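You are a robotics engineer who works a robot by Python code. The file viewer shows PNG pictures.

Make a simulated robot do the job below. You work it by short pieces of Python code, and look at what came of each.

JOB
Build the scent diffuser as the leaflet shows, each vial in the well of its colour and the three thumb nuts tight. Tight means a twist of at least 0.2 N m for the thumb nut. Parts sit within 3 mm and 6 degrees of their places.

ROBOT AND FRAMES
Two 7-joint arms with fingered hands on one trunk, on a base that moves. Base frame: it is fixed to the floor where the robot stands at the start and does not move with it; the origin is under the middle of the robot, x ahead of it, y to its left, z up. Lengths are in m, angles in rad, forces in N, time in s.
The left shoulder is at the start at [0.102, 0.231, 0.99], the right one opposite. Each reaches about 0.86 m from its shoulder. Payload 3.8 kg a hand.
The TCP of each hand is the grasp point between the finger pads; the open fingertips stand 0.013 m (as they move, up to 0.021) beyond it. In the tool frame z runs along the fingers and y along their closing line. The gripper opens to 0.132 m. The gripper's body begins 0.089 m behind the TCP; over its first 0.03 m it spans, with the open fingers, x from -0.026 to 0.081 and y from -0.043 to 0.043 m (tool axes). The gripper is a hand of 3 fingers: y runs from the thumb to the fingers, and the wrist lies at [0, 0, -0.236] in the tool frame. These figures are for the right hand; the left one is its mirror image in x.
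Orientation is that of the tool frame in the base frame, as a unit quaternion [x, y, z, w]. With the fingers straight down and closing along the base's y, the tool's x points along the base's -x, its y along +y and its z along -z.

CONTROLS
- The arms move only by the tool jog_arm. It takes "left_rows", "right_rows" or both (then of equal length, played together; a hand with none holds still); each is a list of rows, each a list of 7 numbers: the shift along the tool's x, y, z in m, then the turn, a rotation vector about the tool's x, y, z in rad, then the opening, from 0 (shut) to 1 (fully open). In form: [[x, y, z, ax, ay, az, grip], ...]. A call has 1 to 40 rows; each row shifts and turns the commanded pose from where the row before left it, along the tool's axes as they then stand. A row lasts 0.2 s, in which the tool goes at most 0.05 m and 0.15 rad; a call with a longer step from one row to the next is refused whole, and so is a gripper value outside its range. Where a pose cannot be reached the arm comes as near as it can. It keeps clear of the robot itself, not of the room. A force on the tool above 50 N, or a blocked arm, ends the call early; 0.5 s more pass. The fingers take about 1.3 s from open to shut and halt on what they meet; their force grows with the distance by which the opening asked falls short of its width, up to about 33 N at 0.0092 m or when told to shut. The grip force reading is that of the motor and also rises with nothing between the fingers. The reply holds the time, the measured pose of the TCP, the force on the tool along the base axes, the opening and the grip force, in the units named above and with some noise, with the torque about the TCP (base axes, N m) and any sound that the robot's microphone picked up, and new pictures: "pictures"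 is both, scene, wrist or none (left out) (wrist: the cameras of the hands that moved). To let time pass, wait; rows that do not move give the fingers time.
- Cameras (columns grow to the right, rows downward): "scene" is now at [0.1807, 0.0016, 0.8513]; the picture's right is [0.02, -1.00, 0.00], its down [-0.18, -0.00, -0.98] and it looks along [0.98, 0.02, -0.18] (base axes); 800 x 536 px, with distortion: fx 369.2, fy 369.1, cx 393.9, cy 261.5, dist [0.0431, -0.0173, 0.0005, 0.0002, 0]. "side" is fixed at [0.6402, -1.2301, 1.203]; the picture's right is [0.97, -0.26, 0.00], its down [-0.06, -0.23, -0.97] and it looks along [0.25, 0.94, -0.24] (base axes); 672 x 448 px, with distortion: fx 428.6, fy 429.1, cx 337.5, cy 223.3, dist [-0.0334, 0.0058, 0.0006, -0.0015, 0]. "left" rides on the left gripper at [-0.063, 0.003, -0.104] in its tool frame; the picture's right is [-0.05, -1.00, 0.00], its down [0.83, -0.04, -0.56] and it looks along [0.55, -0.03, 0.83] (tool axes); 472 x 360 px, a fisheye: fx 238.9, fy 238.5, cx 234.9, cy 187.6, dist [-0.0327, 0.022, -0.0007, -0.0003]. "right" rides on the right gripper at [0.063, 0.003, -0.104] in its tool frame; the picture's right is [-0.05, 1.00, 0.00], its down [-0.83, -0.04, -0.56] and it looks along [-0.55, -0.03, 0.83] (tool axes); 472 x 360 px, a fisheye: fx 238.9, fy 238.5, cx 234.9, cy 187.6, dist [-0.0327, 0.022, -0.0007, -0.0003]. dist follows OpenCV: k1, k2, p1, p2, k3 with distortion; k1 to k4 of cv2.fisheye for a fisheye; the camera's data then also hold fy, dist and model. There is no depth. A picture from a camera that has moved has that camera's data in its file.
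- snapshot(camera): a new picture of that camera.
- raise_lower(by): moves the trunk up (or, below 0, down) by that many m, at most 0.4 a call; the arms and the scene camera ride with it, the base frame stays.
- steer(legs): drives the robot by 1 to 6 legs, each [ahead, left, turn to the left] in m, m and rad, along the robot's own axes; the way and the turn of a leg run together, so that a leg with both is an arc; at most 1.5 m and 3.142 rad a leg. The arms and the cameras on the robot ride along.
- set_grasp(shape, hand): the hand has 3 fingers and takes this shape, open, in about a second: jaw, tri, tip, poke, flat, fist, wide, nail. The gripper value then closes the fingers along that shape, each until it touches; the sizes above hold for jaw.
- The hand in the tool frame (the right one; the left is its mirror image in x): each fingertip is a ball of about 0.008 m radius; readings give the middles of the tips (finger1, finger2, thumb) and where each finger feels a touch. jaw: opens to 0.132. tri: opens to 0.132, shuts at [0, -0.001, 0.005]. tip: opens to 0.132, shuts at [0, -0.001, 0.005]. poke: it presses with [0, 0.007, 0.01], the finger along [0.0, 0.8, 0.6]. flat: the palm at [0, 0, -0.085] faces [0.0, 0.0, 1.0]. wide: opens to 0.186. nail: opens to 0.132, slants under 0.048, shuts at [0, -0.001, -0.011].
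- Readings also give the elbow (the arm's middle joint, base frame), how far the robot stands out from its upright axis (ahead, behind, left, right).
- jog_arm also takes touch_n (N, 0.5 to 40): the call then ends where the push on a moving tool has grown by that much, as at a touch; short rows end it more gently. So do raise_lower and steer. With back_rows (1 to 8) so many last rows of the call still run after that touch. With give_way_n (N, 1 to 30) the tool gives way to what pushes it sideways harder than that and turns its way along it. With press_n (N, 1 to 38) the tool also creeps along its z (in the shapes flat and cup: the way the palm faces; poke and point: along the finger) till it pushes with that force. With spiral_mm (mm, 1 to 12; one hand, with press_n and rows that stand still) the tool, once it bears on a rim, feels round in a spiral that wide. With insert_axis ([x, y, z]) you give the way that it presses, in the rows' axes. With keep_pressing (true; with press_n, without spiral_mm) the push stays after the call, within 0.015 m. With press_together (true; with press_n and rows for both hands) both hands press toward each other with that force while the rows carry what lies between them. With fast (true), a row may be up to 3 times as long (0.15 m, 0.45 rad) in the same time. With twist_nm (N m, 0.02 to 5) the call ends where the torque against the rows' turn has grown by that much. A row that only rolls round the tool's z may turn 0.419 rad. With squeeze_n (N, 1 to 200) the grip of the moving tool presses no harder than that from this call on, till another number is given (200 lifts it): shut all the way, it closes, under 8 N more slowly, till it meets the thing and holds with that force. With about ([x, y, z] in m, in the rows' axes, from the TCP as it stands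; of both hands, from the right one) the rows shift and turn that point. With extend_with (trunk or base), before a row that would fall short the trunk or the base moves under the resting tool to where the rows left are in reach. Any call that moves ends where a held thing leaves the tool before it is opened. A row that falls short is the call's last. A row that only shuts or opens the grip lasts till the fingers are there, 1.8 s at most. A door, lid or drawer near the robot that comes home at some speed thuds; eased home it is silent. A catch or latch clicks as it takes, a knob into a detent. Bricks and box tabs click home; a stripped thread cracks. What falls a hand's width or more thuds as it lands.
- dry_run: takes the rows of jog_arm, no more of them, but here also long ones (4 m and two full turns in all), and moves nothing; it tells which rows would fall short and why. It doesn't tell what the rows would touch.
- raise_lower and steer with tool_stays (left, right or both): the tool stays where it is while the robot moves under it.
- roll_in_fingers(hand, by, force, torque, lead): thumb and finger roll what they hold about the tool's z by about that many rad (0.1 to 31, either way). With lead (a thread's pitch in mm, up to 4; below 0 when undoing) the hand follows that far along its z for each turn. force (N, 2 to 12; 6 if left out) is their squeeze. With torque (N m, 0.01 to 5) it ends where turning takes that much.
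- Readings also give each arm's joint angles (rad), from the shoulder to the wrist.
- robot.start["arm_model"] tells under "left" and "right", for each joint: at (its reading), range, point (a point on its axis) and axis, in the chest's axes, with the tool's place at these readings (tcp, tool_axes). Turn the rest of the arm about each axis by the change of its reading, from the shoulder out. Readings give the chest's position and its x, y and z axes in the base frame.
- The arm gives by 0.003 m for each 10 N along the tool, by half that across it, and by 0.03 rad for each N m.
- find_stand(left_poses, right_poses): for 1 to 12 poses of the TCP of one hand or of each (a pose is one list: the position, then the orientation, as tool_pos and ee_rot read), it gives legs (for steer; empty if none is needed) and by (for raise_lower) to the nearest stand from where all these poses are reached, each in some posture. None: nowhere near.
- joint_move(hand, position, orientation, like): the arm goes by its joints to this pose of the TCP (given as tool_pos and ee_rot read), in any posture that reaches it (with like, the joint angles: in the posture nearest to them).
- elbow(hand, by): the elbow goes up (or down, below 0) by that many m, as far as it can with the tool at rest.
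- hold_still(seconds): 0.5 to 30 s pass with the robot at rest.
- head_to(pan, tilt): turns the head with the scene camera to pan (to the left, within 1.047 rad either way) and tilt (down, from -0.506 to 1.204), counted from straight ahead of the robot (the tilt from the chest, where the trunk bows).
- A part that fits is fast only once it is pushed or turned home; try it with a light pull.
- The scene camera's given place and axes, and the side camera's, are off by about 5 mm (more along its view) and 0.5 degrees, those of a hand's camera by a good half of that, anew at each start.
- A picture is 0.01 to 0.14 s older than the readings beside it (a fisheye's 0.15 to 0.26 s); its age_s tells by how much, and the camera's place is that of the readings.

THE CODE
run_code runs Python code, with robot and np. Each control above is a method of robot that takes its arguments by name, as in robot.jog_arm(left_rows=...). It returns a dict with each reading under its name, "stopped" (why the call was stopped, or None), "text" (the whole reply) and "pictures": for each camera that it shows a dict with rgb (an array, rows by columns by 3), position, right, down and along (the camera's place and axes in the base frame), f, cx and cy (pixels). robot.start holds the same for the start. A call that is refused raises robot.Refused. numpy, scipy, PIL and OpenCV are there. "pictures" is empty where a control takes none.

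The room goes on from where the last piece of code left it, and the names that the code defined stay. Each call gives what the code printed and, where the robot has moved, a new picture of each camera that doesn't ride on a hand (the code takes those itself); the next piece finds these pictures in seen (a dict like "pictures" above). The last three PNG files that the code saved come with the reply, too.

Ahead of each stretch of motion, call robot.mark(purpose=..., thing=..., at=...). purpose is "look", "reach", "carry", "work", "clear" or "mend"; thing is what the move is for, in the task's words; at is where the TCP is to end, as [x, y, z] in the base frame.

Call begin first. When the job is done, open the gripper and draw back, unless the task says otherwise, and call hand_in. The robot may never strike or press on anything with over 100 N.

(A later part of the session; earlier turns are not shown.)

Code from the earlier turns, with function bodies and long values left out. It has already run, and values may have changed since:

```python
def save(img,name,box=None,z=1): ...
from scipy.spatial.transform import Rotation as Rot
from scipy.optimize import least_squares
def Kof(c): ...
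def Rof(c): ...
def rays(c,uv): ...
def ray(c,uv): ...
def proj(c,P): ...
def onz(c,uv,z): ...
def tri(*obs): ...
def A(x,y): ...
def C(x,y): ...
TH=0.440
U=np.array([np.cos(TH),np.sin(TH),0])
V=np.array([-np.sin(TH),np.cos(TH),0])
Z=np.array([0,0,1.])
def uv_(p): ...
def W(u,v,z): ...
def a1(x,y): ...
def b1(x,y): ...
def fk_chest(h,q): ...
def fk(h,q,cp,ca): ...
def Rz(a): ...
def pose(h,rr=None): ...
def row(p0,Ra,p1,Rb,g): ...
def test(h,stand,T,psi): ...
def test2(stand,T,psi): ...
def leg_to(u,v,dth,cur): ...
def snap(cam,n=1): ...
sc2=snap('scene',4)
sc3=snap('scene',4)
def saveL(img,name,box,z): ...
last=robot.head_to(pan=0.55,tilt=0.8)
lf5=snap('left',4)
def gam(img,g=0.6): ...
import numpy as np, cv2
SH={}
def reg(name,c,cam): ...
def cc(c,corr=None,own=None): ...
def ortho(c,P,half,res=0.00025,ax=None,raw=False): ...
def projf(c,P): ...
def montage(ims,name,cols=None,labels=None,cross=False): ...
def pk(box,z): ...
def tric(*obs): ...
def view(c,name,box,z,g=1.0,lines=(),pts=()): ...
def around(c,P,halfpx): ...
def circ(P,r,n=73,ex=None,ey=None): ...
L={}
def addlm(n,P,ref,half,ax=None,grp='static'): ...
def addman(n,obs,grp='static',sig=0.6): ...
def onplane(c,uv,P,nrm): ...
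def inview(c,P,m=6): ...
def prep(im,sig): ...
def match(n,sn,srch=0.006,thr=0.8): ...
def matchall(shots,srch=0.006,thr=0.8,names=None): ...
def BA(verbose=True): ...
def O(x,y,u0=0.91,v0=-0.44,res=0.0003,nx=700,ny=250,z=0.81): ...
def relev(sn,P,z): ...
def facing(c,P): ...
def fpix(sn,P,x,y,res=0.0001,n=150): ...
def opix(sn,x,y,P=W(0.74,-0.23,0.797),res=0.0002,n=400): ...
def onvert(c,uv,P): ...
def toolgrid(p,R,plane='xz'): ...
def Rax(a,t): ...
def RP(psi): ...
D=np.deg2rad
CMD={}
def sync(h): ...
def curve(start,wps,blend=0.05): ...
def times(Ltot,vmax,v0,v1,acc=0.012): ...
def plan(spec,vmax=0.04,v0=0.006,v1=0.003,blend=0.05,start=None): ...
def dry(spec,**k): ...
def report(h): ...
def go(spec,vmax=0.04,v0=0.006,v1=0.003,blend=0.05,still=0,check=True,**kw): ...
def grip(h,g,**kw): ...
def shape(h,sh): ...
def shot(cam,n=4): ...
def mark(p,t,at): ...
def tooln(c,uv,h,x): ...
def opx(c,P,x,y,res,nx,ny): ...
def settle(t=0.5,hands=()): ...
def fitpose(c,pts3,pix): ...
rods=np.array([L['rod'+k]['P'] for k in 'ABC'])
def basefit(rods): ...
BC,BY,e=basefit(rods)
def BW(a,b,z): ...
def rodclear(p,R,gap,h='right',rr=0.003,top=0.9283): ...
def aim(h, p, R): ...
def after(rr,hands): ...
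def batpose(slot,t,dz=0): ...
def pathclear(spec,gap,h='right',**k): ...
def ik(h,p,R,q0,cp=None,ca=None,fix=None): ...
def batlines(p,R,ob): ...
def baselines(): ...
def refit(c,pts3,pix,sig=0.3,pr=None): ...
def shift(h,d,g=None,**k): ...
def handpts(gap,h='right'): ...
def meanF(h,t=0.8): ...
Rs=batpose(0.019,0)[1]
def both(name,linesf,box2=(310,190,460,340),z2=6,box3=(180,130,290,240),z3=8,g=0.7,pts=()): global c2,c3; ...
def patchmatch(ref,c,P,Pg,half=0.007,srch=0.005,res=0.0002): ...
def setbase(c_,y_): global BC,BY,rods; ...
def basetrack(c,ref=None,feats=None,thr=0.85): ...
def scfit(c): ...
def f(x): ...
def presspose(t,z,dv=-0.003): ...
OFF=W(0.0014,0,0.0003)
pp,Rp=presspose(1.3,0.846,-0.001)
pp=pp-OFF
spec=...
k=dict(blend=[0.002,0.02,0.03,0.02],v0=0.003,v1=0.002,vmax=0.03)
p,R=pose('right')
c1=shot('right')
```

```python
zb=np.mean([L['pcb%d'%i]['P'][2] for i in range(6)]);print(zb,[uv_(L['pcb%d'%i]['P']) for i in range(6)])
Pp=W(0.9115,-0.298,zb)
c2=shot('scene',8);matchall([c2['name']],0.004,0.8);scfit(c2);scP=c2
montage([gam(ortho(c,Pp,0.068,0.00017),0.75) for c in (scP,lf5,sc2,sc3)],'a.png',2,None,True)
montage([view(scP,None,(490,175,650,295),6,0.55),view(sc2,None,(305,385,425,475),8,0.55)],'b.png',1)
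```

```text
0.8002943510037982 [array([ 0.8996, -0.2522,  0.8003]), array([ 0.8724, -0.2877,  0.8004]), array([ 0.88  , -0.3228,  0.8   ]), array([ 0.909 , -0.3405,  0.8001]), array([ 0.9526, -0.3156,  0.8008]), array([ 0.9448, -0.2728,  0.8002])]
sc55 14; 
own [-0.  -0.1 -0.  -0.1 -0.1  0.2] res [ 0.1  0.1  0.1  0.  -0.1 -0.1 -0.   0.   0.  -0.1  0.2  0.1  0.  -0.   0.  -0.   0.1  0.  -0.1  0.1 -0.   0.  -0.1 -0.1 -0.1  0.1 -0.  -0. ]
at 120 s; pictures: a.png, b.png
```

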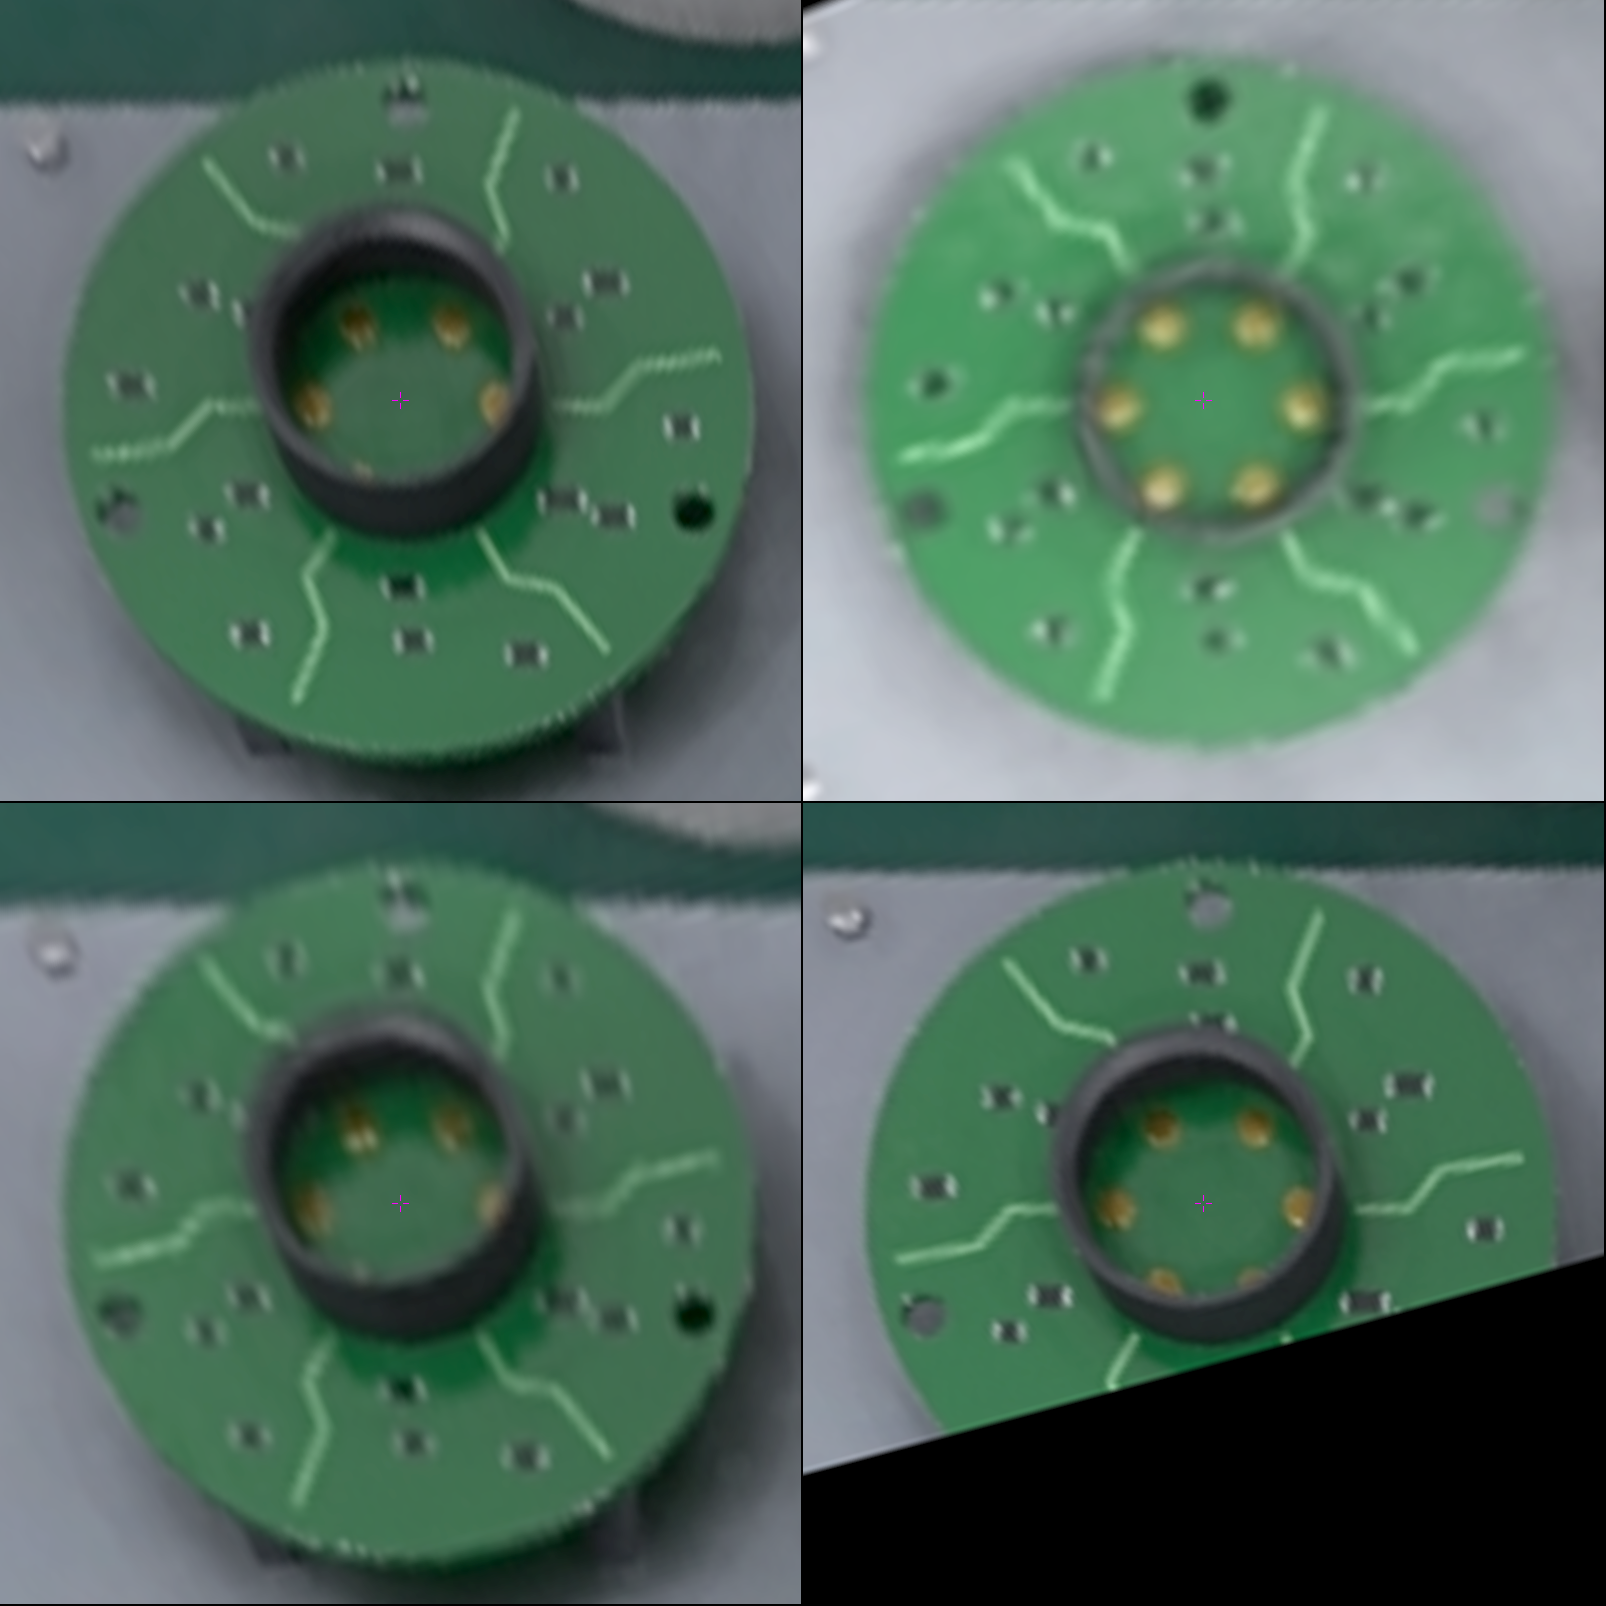

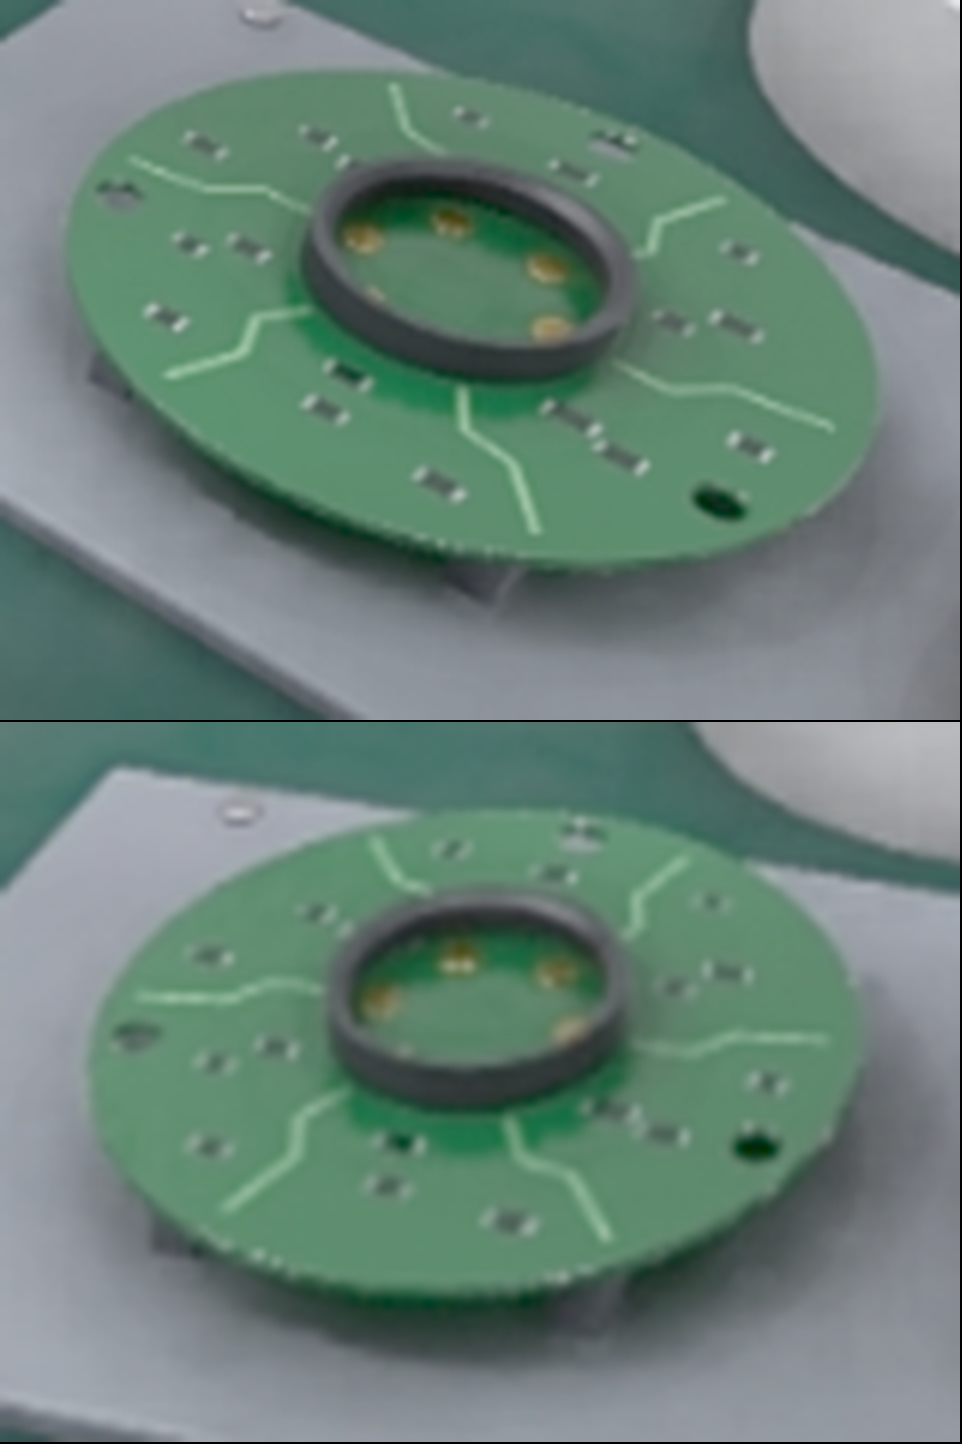

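```python
def prune(keep=None):
    for k in list(SH):
        if not any(k in l['obs'] for l in L.values()): SH.pop(k)
# bench-top texture and tray corners as extra fixed marks
for i,(u,v) in enumerate([(0.66,-0.13),(0.80,-0.10),(0.85,-0.15),(0.93,-0.16),(0.68,-0.36),(0.76,-0.37),(0.81,-0.32),(0.70,-0.05),(0.78,-0.02)]): addlm('tx%d'%i,W(u,v,0.7812),'sc5',0.03)
rts=[k for k in SH if k.startswith('rt')];print(rts)
matchall(rts,0.006,0.8);matchall(['lf5','lf17','sc2','sc19',scP['name']],0.005,0.8)
prune();BA(20)
for n,l in L.items():
    if n.startswith('tx') or n.startswith('scr'): print(n,uv_(l['P']),list(l['obs']))
def hw(psi): return RP(BY+D(psi))
for psi in(-44,-48,-52): print(psi,rodclear(BW(0,0,0.8255+0.004),hw(psi),0.115))
```

```text
['rt5', 'rt11', 'rt18', 'rt20', 'rt21', 'rt22', 'rt25', 'rt30', 'rt41', 'rt42', 'rt44', 'rt47', 'rt52']
rt5 29; rt11 1; rt18 12; rt20 3; rt21 4; rt22 7; rt25 0; rt30 1; rt41 0; rt42 0; rt44 0; rt47 1; rt52 12; 
lf5 22; lf17 17; sc2 27; sc19 24; sc55 20; 
scene [-2.1  0.4 -3.4 -0.5  6.5  3.2] +- [0.4 0.6 0.4 0.7 0.7 0.7]
side [ 1.1 -2.2 -3.4 -0.6  1.  -0.7] +- [2.1 2.3 2.4 1.7 2.  1.8]
left [-0.3  1.6  2.  -0.  -0.3  0.4] +- [0.8 1.  1.1 1.8 1.8 1.7]
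right [ 0.6  0.1 -3.1  2.1 -0.2  0.7] +- [0.6 0.6 0.8 1.6 1.3 1.2]
sc3 8 med 0.12 max 0.3 [ 0.   0.  -0.1 -0.1  0.  -0. ]
sc4 33 med 0.1 max 0.4 [-0.   0.   0.1  0.  -0.1  0.1]
sc5 36 med 0.08 max 0.5 [-0.  -0.  -0.1 -0.  -0.2 -0. ]
lf5 25 med 0.09 max 0.4 [-1.2 -0.9  0.2  0.6 -1.4  0.8]
rt5 32 med 0.18 max 1.3 [-0.3 -0.7  0.   0.2 -1.9 -0.1]
sd5 14 med 0.03 max 0.1 [-0.  0. -0. -0. -0.  0.]
sd6 14 med 0.03 max 0.1 [-0.  0. -0. -0. -0.  0.]
rt11 12 med 0.08 max 0.4 [ 0.3  0.   0.4  0.1 -0.4  0.1]
sd14 10 med 0.03 max 0.1 [ 0. -0.  0.  0.  0. -0.]
lf17 29 med 0.14 max 1.1 [ 1.1  1.1 -0.1 -0.6  1.3 -0.7]
rt18 12 med 0.05 max 0.4 [ 0.1 -0.   0.3 -0.4  1.   0.4]
sc19 24 med 0.08 max 0.3 [-0.1 -0.   0.1  0.1 -0.1 -0. ]
rt20 3 med 0.04 max 0.0 [ 0.1  0.1 -0.6 -0.2 -0.  -0.9]
rt21 4 med 0.09 max 0.1 [-0.1  0.1 -0.5  0.1  0.5 -0.9]
rt22 7 med 0.15 max 0.3 [ 0.3 -0.7  0.5  1.2  0.4  0.2]
rt30 1 med 0.04 max 0.0 [-0.1  0.   0.1  0.1 -0.4  0.3]
sc43 15 med 0.05 max 0.2 [-0.  -0.   0.1  0.  -0.1 -0. ]
rt47 1 med 0.1 max 0.1 [ 0.7  0.8 -0.1 -0.5  0.6  1. ]
rt52 12 med 0.19 max 0.4 [-0.7  0.3 -0.1 -0.1 -0.1  0.2]
sc55 20 med 0.08 max 0.8 [-0.1 -0.   0.  -0.  -0.   0.1]
scr_fl [ 0.8425 -0.2302  0.7884] ['sc5', 'sc2', 'sc19', 'sc43', 'sc55']
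scr_bl [ 0.9797 -0.2266  0.7836] ['sc5', 'sc2', 'sc19', 'sc43', 'sc55']
scr_fr [ 0.8496 -1.0714  0.7843] ['sc4', 'rt5', 'sd5', 'sd6', 'sd14', 'rt20', 'rt21']
tx0 [ 0.6594 -0.1292  0.7804] ['sc5', 'lf5', 'lf17', 'sc19', 'sc55']
tx1 [ 0.8026 -0.096   0.7777] ['sc5', 'sc19']
tx2 [ 0.7744 -0.2227  0.8572] ['sc5', 'sc19', 'sc55']
tx3 [ 0.9286 -0.1607  0.782 ] ['sc5', 'rt22', 'rt47', 'lf17', 'sc2', 'sc19']
tx4 [ 0.6909 -0.3566  0.7431] ['sc5', 'sc19', 'sc55']
tx5 [ 0.7613 -0.3699  0.7793] ['sc5', 'rt5', 'sc19']
tx6 [ 0.8065 -0.3211  0.7854] ['sc5', 'rt5', 'sc19', 'sc55']
tx7 [ 0.7002 -0.0484  0.7801] ['sc5', 'rt52', 'lf17', 'sc19', 'sc55']
tx8 [ 0.7812 -0.0176  0.7794] ['sc5', 'sc19', 'sc55']
-44 [(np.float64(4.2), [0.048, 0.013, -0.101]), (np.float64(6.4), [-0.026, 0.041, -0.091]), (np.float64(1.5), [-0.017, -0.041, -0.091])]
-48 [(np.float64(0.8), [0.048, 0.013, -0.101]), (np.float64(3.1), [-0.026, 0.041, -0.091]), (np.float64(-0.8), [-0.026, -0.041, -0.091])]
-52 [(np.float64(-2.1), [0.048, 0.013, -0.101]), (np.float64(0.0), [-0.026, 0.041, -0.091]), (np.float64(-2.5), [-0.026, -0.041, -0.091])]
at 120 s; pictures: none, as the robot has not moved
```

```python
for n in('tx1','tx2','tx4','tx8','scr_bl','scr_fl'): L.pop(n)
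PB=W(0.9105,-0.2992,0.8003)
Rg=RP(D(-44));pg=PB+Z*0.0032
p,R=CMD['right']
spec={'right':[(p*[1,1,0]+Z*0.90,R,0.05),(p*[1,1,0]+Z*0.975,R,0.3),(pg*[1,1,0]+Z*0.96,Rg,1.0),(pg+Z*0.03,Rg,1.0)]}
k=dict(blend=[0.01,0.03,0.07],v0=0.003,v1=0.003,vmax=0.035)
_,ps=plan(spec,**k);print([round(min(x[0] for x in rodclear(a,b,g*0.132))) for a,b,g in ps['right']],dry(spec,**k))
mark('reach','circuit board',pg)
go(spec,still=2,**k)
c1=shot('right');matchall([c1['name']],0.005,0.75)
def handfit(c,h,names=None,quiet=False):
    n=[k for k,l in L.items() if c['name'] in l['obs'] and l['live'] and l['ref' if 'ref' in l else 'grp']!=c['name'] and (names is None or k in names)]
    P=np.array([L[k]['P'] for k in n]);uv=np.array([L[k]['obs'][c['name']] for k in n]);pr=np.array([.0012]*3+[.002]*3)
    f=lambda x:np.r_[((projf(cc(c,None,x),P)-uv)/0.3).ravel(),x/pr]
    o=least_squares(f,np.zeros(6),x_scale=0.001,loss='soft_l1');c['own']=o.x
    pm,Rm=c['tool'][h];nom=np.array([0.063 if h=='right' else -0.063,0.003,-0.104]);Rc=Rof(c)
    dR=Rc@Rot.from_rotvec(o.x[3:]).as_matrix()@Rc.T;Rt=dR@Rm;pt=c['position']+Rc@o.x[:3]-Rt@nom
    if not quiet: print(len(n),'own',(o.x*1000).round(1),'res',np.abs(o.fun[:-6]*0.3).round(1).max(),'true',uv_(pt),'true-cmd',(uv_(pt-CMD[h][0])*1000).round(1),'true-read',(uv_(pt-pm)*1000).round(1))
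    return pt,Rt
pt,Rt=handfit(c1,'right')
view(c1,'a.png',(0,0,472,360),3,0.8,lines=[circ(PB,0.0587)],pts=[pt+Rt@t for t in c1['tips']['right']]);
```

```text
[4, 4, 10, 10, 15, 26, 36, 35, 35, 49, 72, 98, 117, 121, 106, 83, 64, 57, 56] (18, 'every row is in reach')
right uv [ 0.9104 -0.2997  0.8315] err mm [-0.1 -0.5 -2. ] mrad [-4.  5.  3.] gap 0.1312 gf 0.0 F [-0.8 -0.3 -0.4] T [-0.03 -0.01 -0.02] q [1.719, 0.351, -1.609, 1.227, 1.651, -1.244, 0.672]
rt56 9; 
9 own [-1.1 -1.3 -0.2  1.   0.2  0.2] res 4.7 true [ 0.9085 -0.2989  0.8325] true-cmd [-2.   0.3 -1. ] true-read [-1.8  0.8  1. ]
at 130 s; pictures: scene, side, a.png
```

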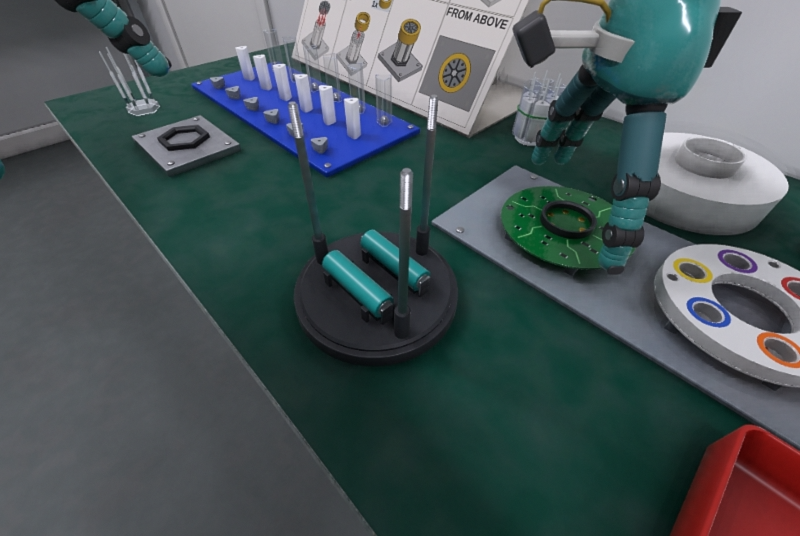

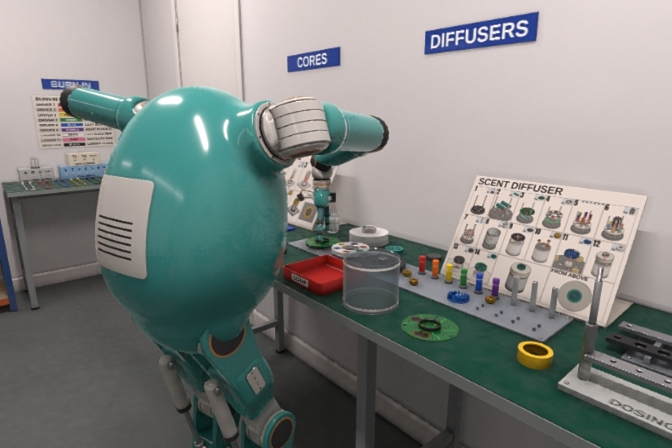

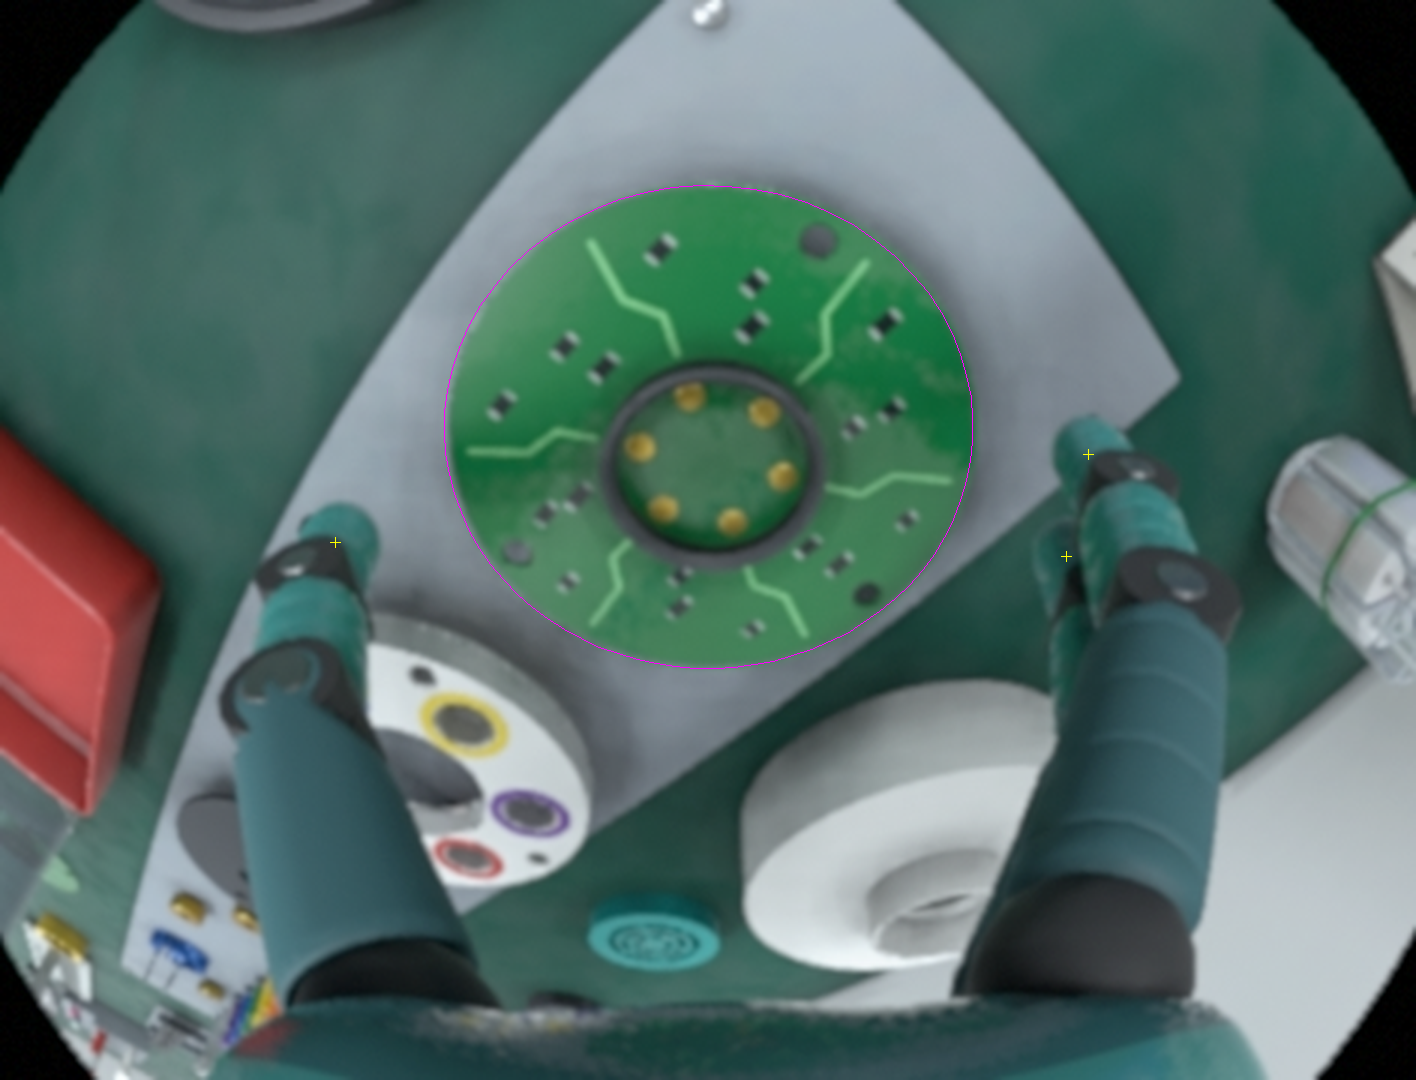

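```python
CMD['right']=(pt,Rt);rtP=c1
go({'right':[(pg+Z*0.015,Rg,1.0),(pg,Rg,1.0)]},vmax=0.012,v0=0.004,v1=0.002,blend=0.008,still=2)
c1=shot('right');matchall([c1['name']],0.005,0.75);pt,Rt=handfit(c1,'right');c2=shot('scene')
tips=np.array([[0.012,0.074,0.005],[-0.012,0.074,0.005],[0,-0.075,0.004]])
def ball(c,P,r):
    ex,ey=facing(c,P);return circ(P,r,ex=ex,ey=ey)
view(c2,'a.png',(490,140,680,330),6,0.7,lines=[circ(PB,0.0587)]+[ball(c2,pt+Rt@t,0.008) for t in tips])
montage([gam(ortho(rtP,PB,0.064,0.00012),0.8)],'b.png',1,None,True)
```

```text
right uv [ 0.912  -0.2997  0.803 ] err mm [ 1.5 -0.5 -0.5] mrad [ 6. -2. -6.] gap 0.1312 gf 0.1 F [ 0.9  0.7 -0.1] T [-0.01 -0.02  0.  ] q [1.674, 0.325, -1.625, 1.189, 1.614, -1.206, 0.668]
rt57 8; 
8 own [-1.1  0.5 -1.2 -0.5  2.9 -0.5] res 5.5 true [ 0.9111 -0.2989  0.8046] true-cmd [0.6 0.3 1.1] true-read [-0.9  0.8  1.6]
at 138 s; pictures: scene, side, a.png, b.png
```

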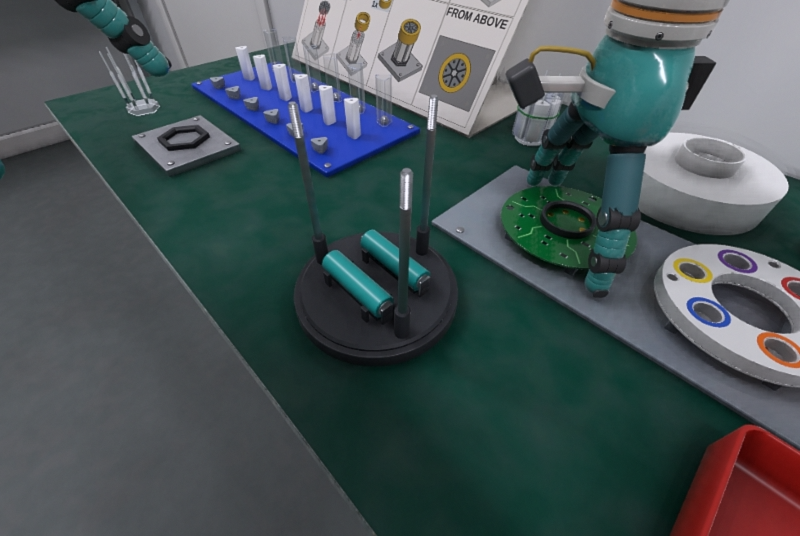

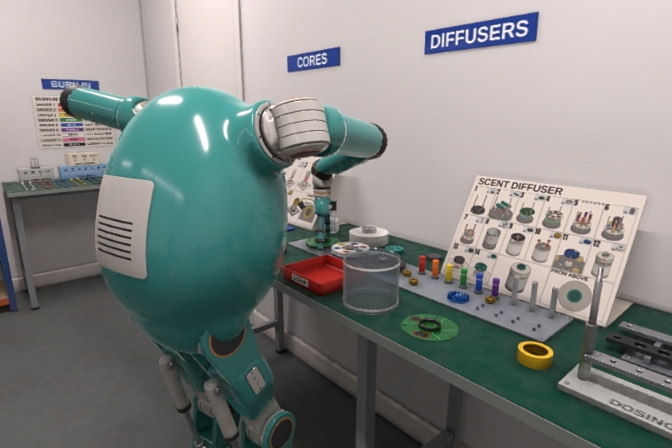

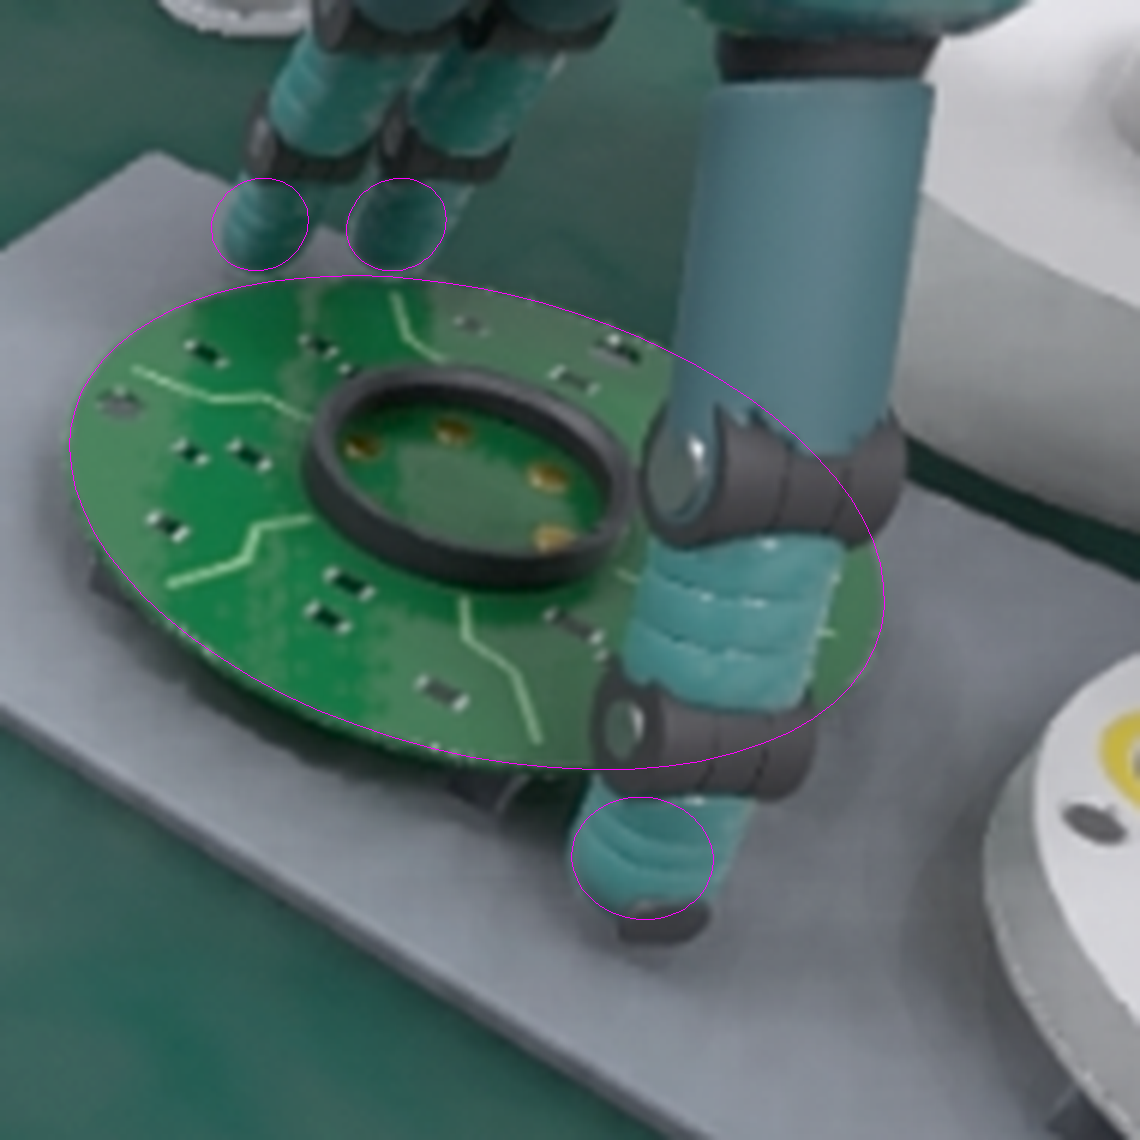

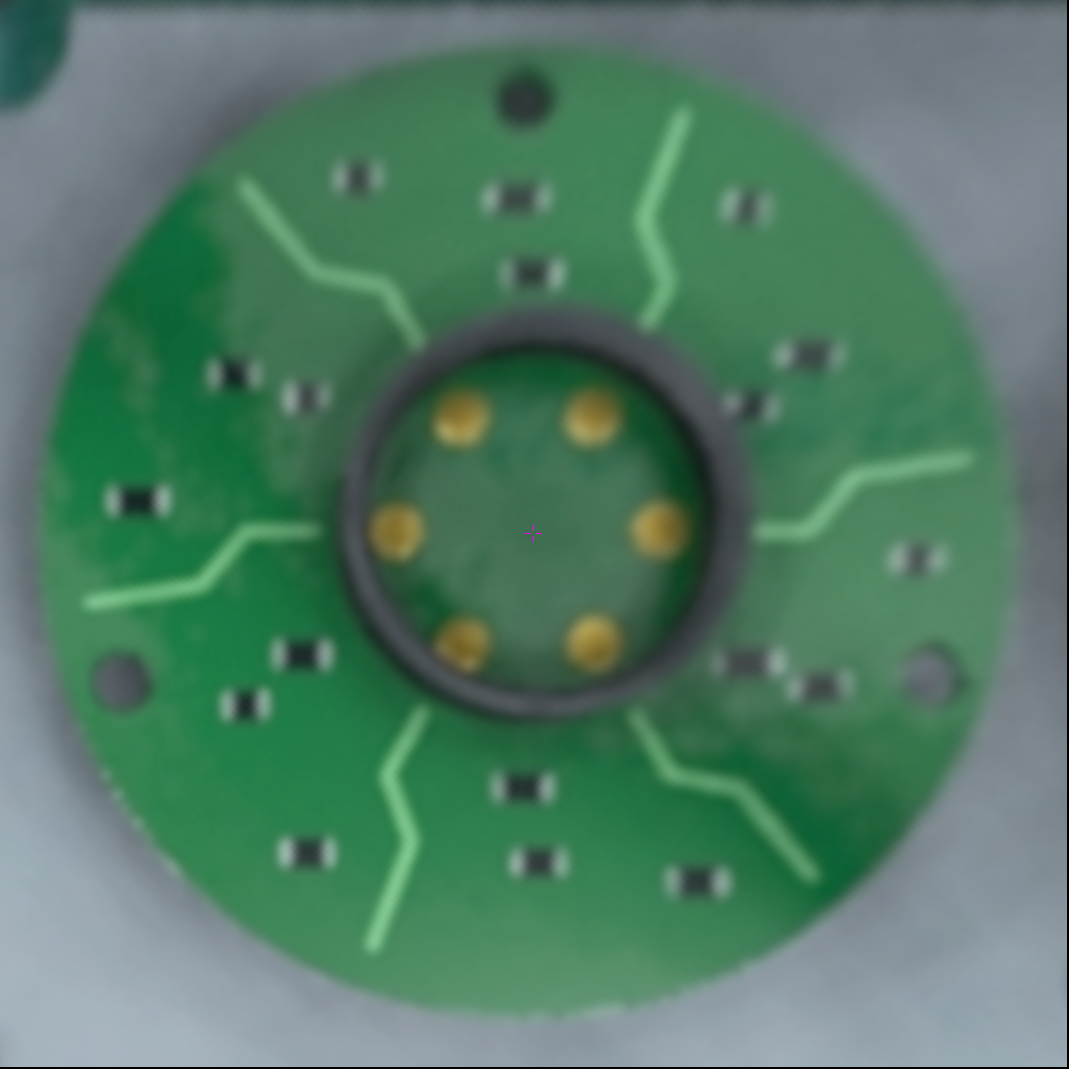

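```python
shift('right',-Z*0.0015+CMD['right'][1][:,0]*0.0008,vmax=0.002,v0=0.002,v1=0.001)
grip('right',0.0,squeeze_n=9);settle(0.5,['right']);print(last['right_fingertips'])
c1=shot('right');c2=shot('scene')
view(c2,'a.png',(490,140,680,330),6,0.7,lines=[circ(PB,0.0587)]);view(c1,'b.png',(60,20,420,280),3.5,0.8);
```

```text
right uv [ 0.9111 -0.2981  0.8024] err mm [1.2 0.6 0.4] mrad [ 3.  1. -6.] gap 0.1312 gf 0.0 F [ 0.1  0.3 -0.3] T [ 0.03 -0.   -0.02] q [1.672, 0.323, -1.625, 1.187, 1.613, -1.204, 0.67]
  * right_touch : [[0.0114, 0.0587, 0.0046], [-0.0114, 0.058, 0.004], [0.0014, -0.0577, 0.0033]]
right uv [ 0.9111 -0.2982  0.8023] err mm [1.2 0.5 0.3] mrad [ 3.  1. -6.] gap 0.1152 gf 9.0 F [-0.1 -0.4  1.2] T [-0.03 -0.01 -0.02] q [1.67, 0.321, -1.625, 1.185, 1.613, -1.206, 0.67]
  * right_touch : [[0.0108, 0.057, 0.0034], [-0.0113, 0.057, 0.0036], [0.0014, -0.0597, 0.0033]]
right uv [ 0.9111 -0.2979  0.8021] err mm [1.1 0.7 0.1] mrad [ 6. -2. -4.] gap 0.1117 gf 8.9 F [-0.1 -0.3 -0.3] T [ 0.01 -0.04  0.05] q [1.67, 0.321, -1.625, 1.185, 1.613, -1.204, 0.67]
[[0.0119, 0.0636, 0.0058], [-0.0117, 0.0622, 0.0068], [0.0004, -0.0657, 0.0039]]
at 147 s; pictures: scene, side, a.png, b.png
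```

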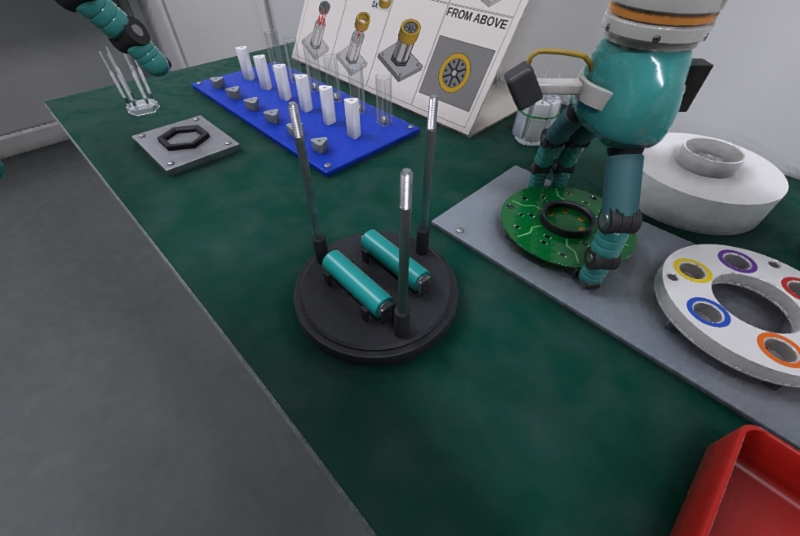

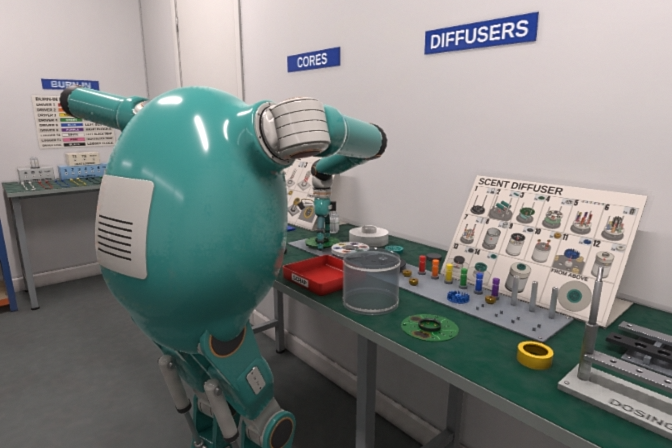

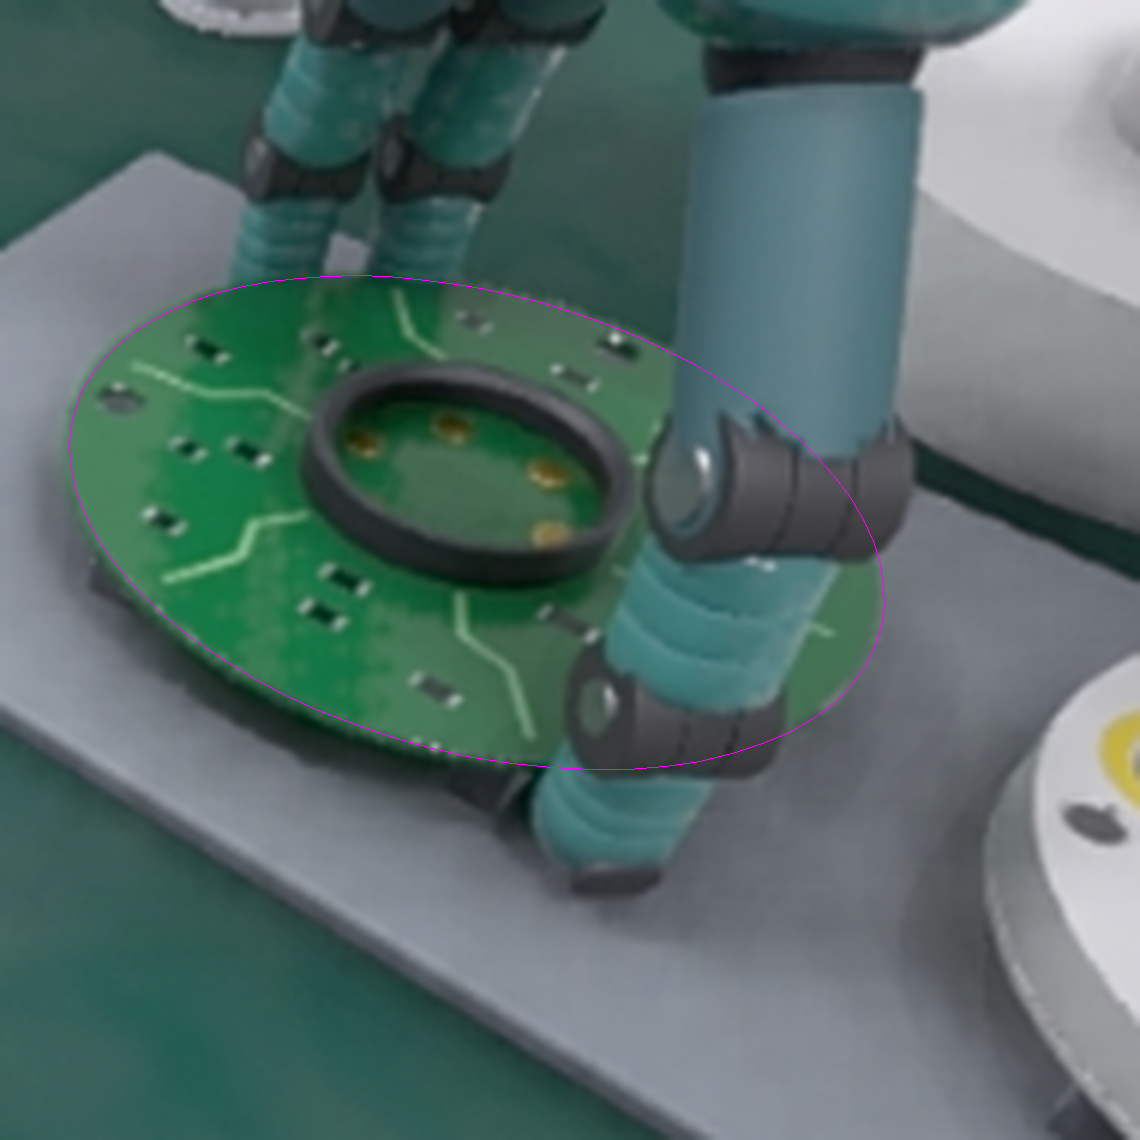

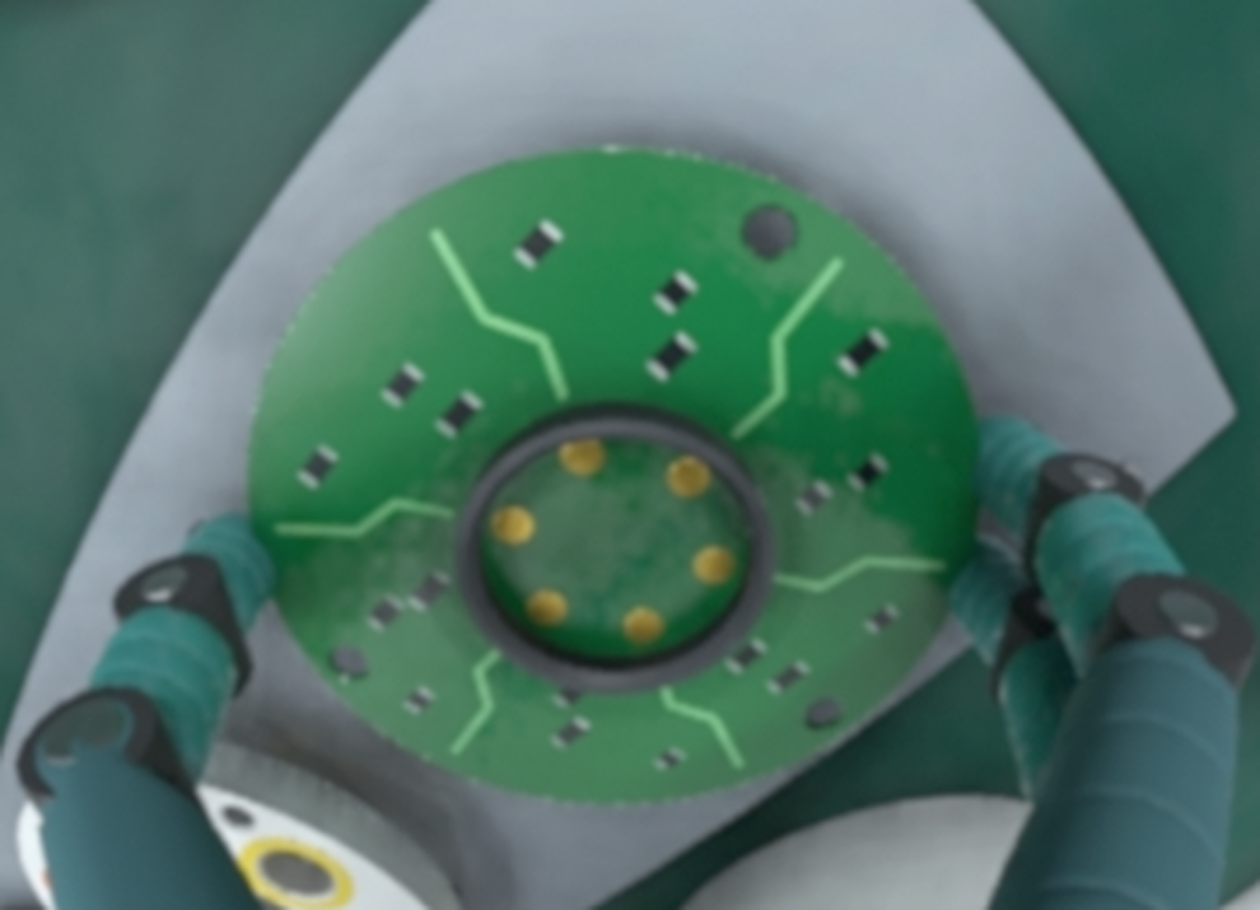

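```python
def dropshot(n):
    SH.pop(n,None)
    for l in L.values(): l['obs'].pop(n,None)
dropshot('rt57')
feat=[(358,178),(517,198),(746,208),(810,357),(917,558),(820,686),(697,882),(539,862),(523,787),(307,853),(245,705),(302,656),(137,500),(233,374),(305,398),(748,663),(315,272),(647,217),(855,476),(740,790),(412,840),(203,584)]
for i,(x,y) in enumerate(feat): addlm('pb%d'%i,PB-V*(x-533)*0.00012-U*(y-533)*0.00012,rtP['name'],0.0055,grp='pcb')
for i in range(6): L.pop('pcb%d'%i)
pbn=['pb%d'%i for i in range(len(feat))]
for it in range(2):
    matchall(['sc2','sc3','sc5','sc19',scP['name'],'lf5'],0.003,0.8,names=pbn);BA(8 if it else False)
for n in pbn: print(n,uv_(L[n]['P']),len(L[n]['obs']),end=' | ')
zb=np.median([L[n]['P'][2] for n in pbn]);print(zb)
PBo=PB*[1,1,0]+Z*zb
ims=[]
for c in(rtP,lf5,sc3,scP):
    for a in(110,0,-110): ims.append(gam(ortho(c,PBo+0.052*(np.cos(D(a))*U+np.sin(D(a))*V),0.007,0.00005),0.8))
montage(ims,'a.png',6,None,True)
```

```text
sc2 17; sc3 12; sc5 19; sc19 19; sc55 17; lf5 10; 
sc2 17; sc3 12; sc5 19; sc19 19; sc55 17; lf5 10; 
scene [-2.1  0.5 -3.4 -0.4  6.5  3.3] +- [0.4 0.6 0.4 0.7 0.7 0.7]
side [ 0.7 -2.1 -2.7 -0.6  1.4 -0.8] +- [2.1 2.3 2.3 1.7 2.  1.8]
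left [-0.3  1.5  2.  -0.1 -0.4  0.5] +- [0.8 0.9 1.1 1.8 1.7 1.7]
right [ 0.4 -0.2 -3.1  2.  -0.2  0.9] +- [0.6 0.6 0.7 1.5 1.3 1.1]
rt21 4 med 0.09 max 0.1 [-0.1  0.3 -0.6  0.   0.5 -1. ]
rt22 7 med 0.14 max 0.2 [ 0.4 -0.6  0.5  1.1  0.5  0.3]
rt30 1 med 0.04 max 0.0 [-0.1  0.1  0.1  0.  -0.4  0.3]
sc43 7 med 0.02 max 0.1 [-0.  -0.   0.   0.  -0.1 -0.1]
rt47 1 med 0.12 max 0.1 [ 0.8  0.9 -0.1 -0.5  0.6  1.1]
rt52 10 med 0.18 max 0.4 [-0.3  0.5  0.  -0.7 -0.2  0.2]
sc55 26 med 0.07 max 0.8 [-0.  -0.   0.1  0.1  0.   0.1]
rt56 25 med 0.07 max 4.6 [-0.7 -1.  -0.1  1.1 -0.2 -0. ]
pb0 [ 0.9535 -0.2783  0.7997] 6 | pb1 [ 0.9511 -0.2975  0.7999] 4 | pb2 [ 0.9499 -0.325   0.7997] 4 | pb3 [ 0.9318 -0.3326  0.7999] 6 | pb4 [ 0.9077 -0.3456  0.7997] 7 | pb5 [ 0.8921 -0.3336  0.8003] 1 | pb6 [ 0.8687 -0.3191  0.7998] 5 | pb7 [ 0.8711 -0.3001  0.7999] 5 | pb8 [ 0.8801 -0.2982  0.7997] 6 | pb9 [ 0.8722 -0.2722  0.7999] 6 | pb10 [ 0.89   -0.2647  0.7998] 6 | pb11 [ 0.896  -0.2715  0.7997] 6 | pb12 [ 0.9147 -0.2517  0.7998] 6 | pb13 [ 0.9296 -0.2632  0.8003] 1 | pb14 [ 0.9261 -0.2717  0.8017] 2 | pb15 [ 0.8951 -0.3253  0.7997] 5 | pb16 [ 0.9422 -0.2731  0.7997] 7 | pb17 [ 0.9488 -0.3132  0.7998] 7 | pb18 [ 0.9178 -0.3383  0.7998] 7 | pb19 [ 0.8799 -0.3243  0.7998] 6 | pb20 [ 0.8737 -0.2848  0.7998] 6 | pb21 [ 0.9046 -0.2596  0.7999] 7 | 0.7998206566400581
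at 147 s; pictures: a.png
```

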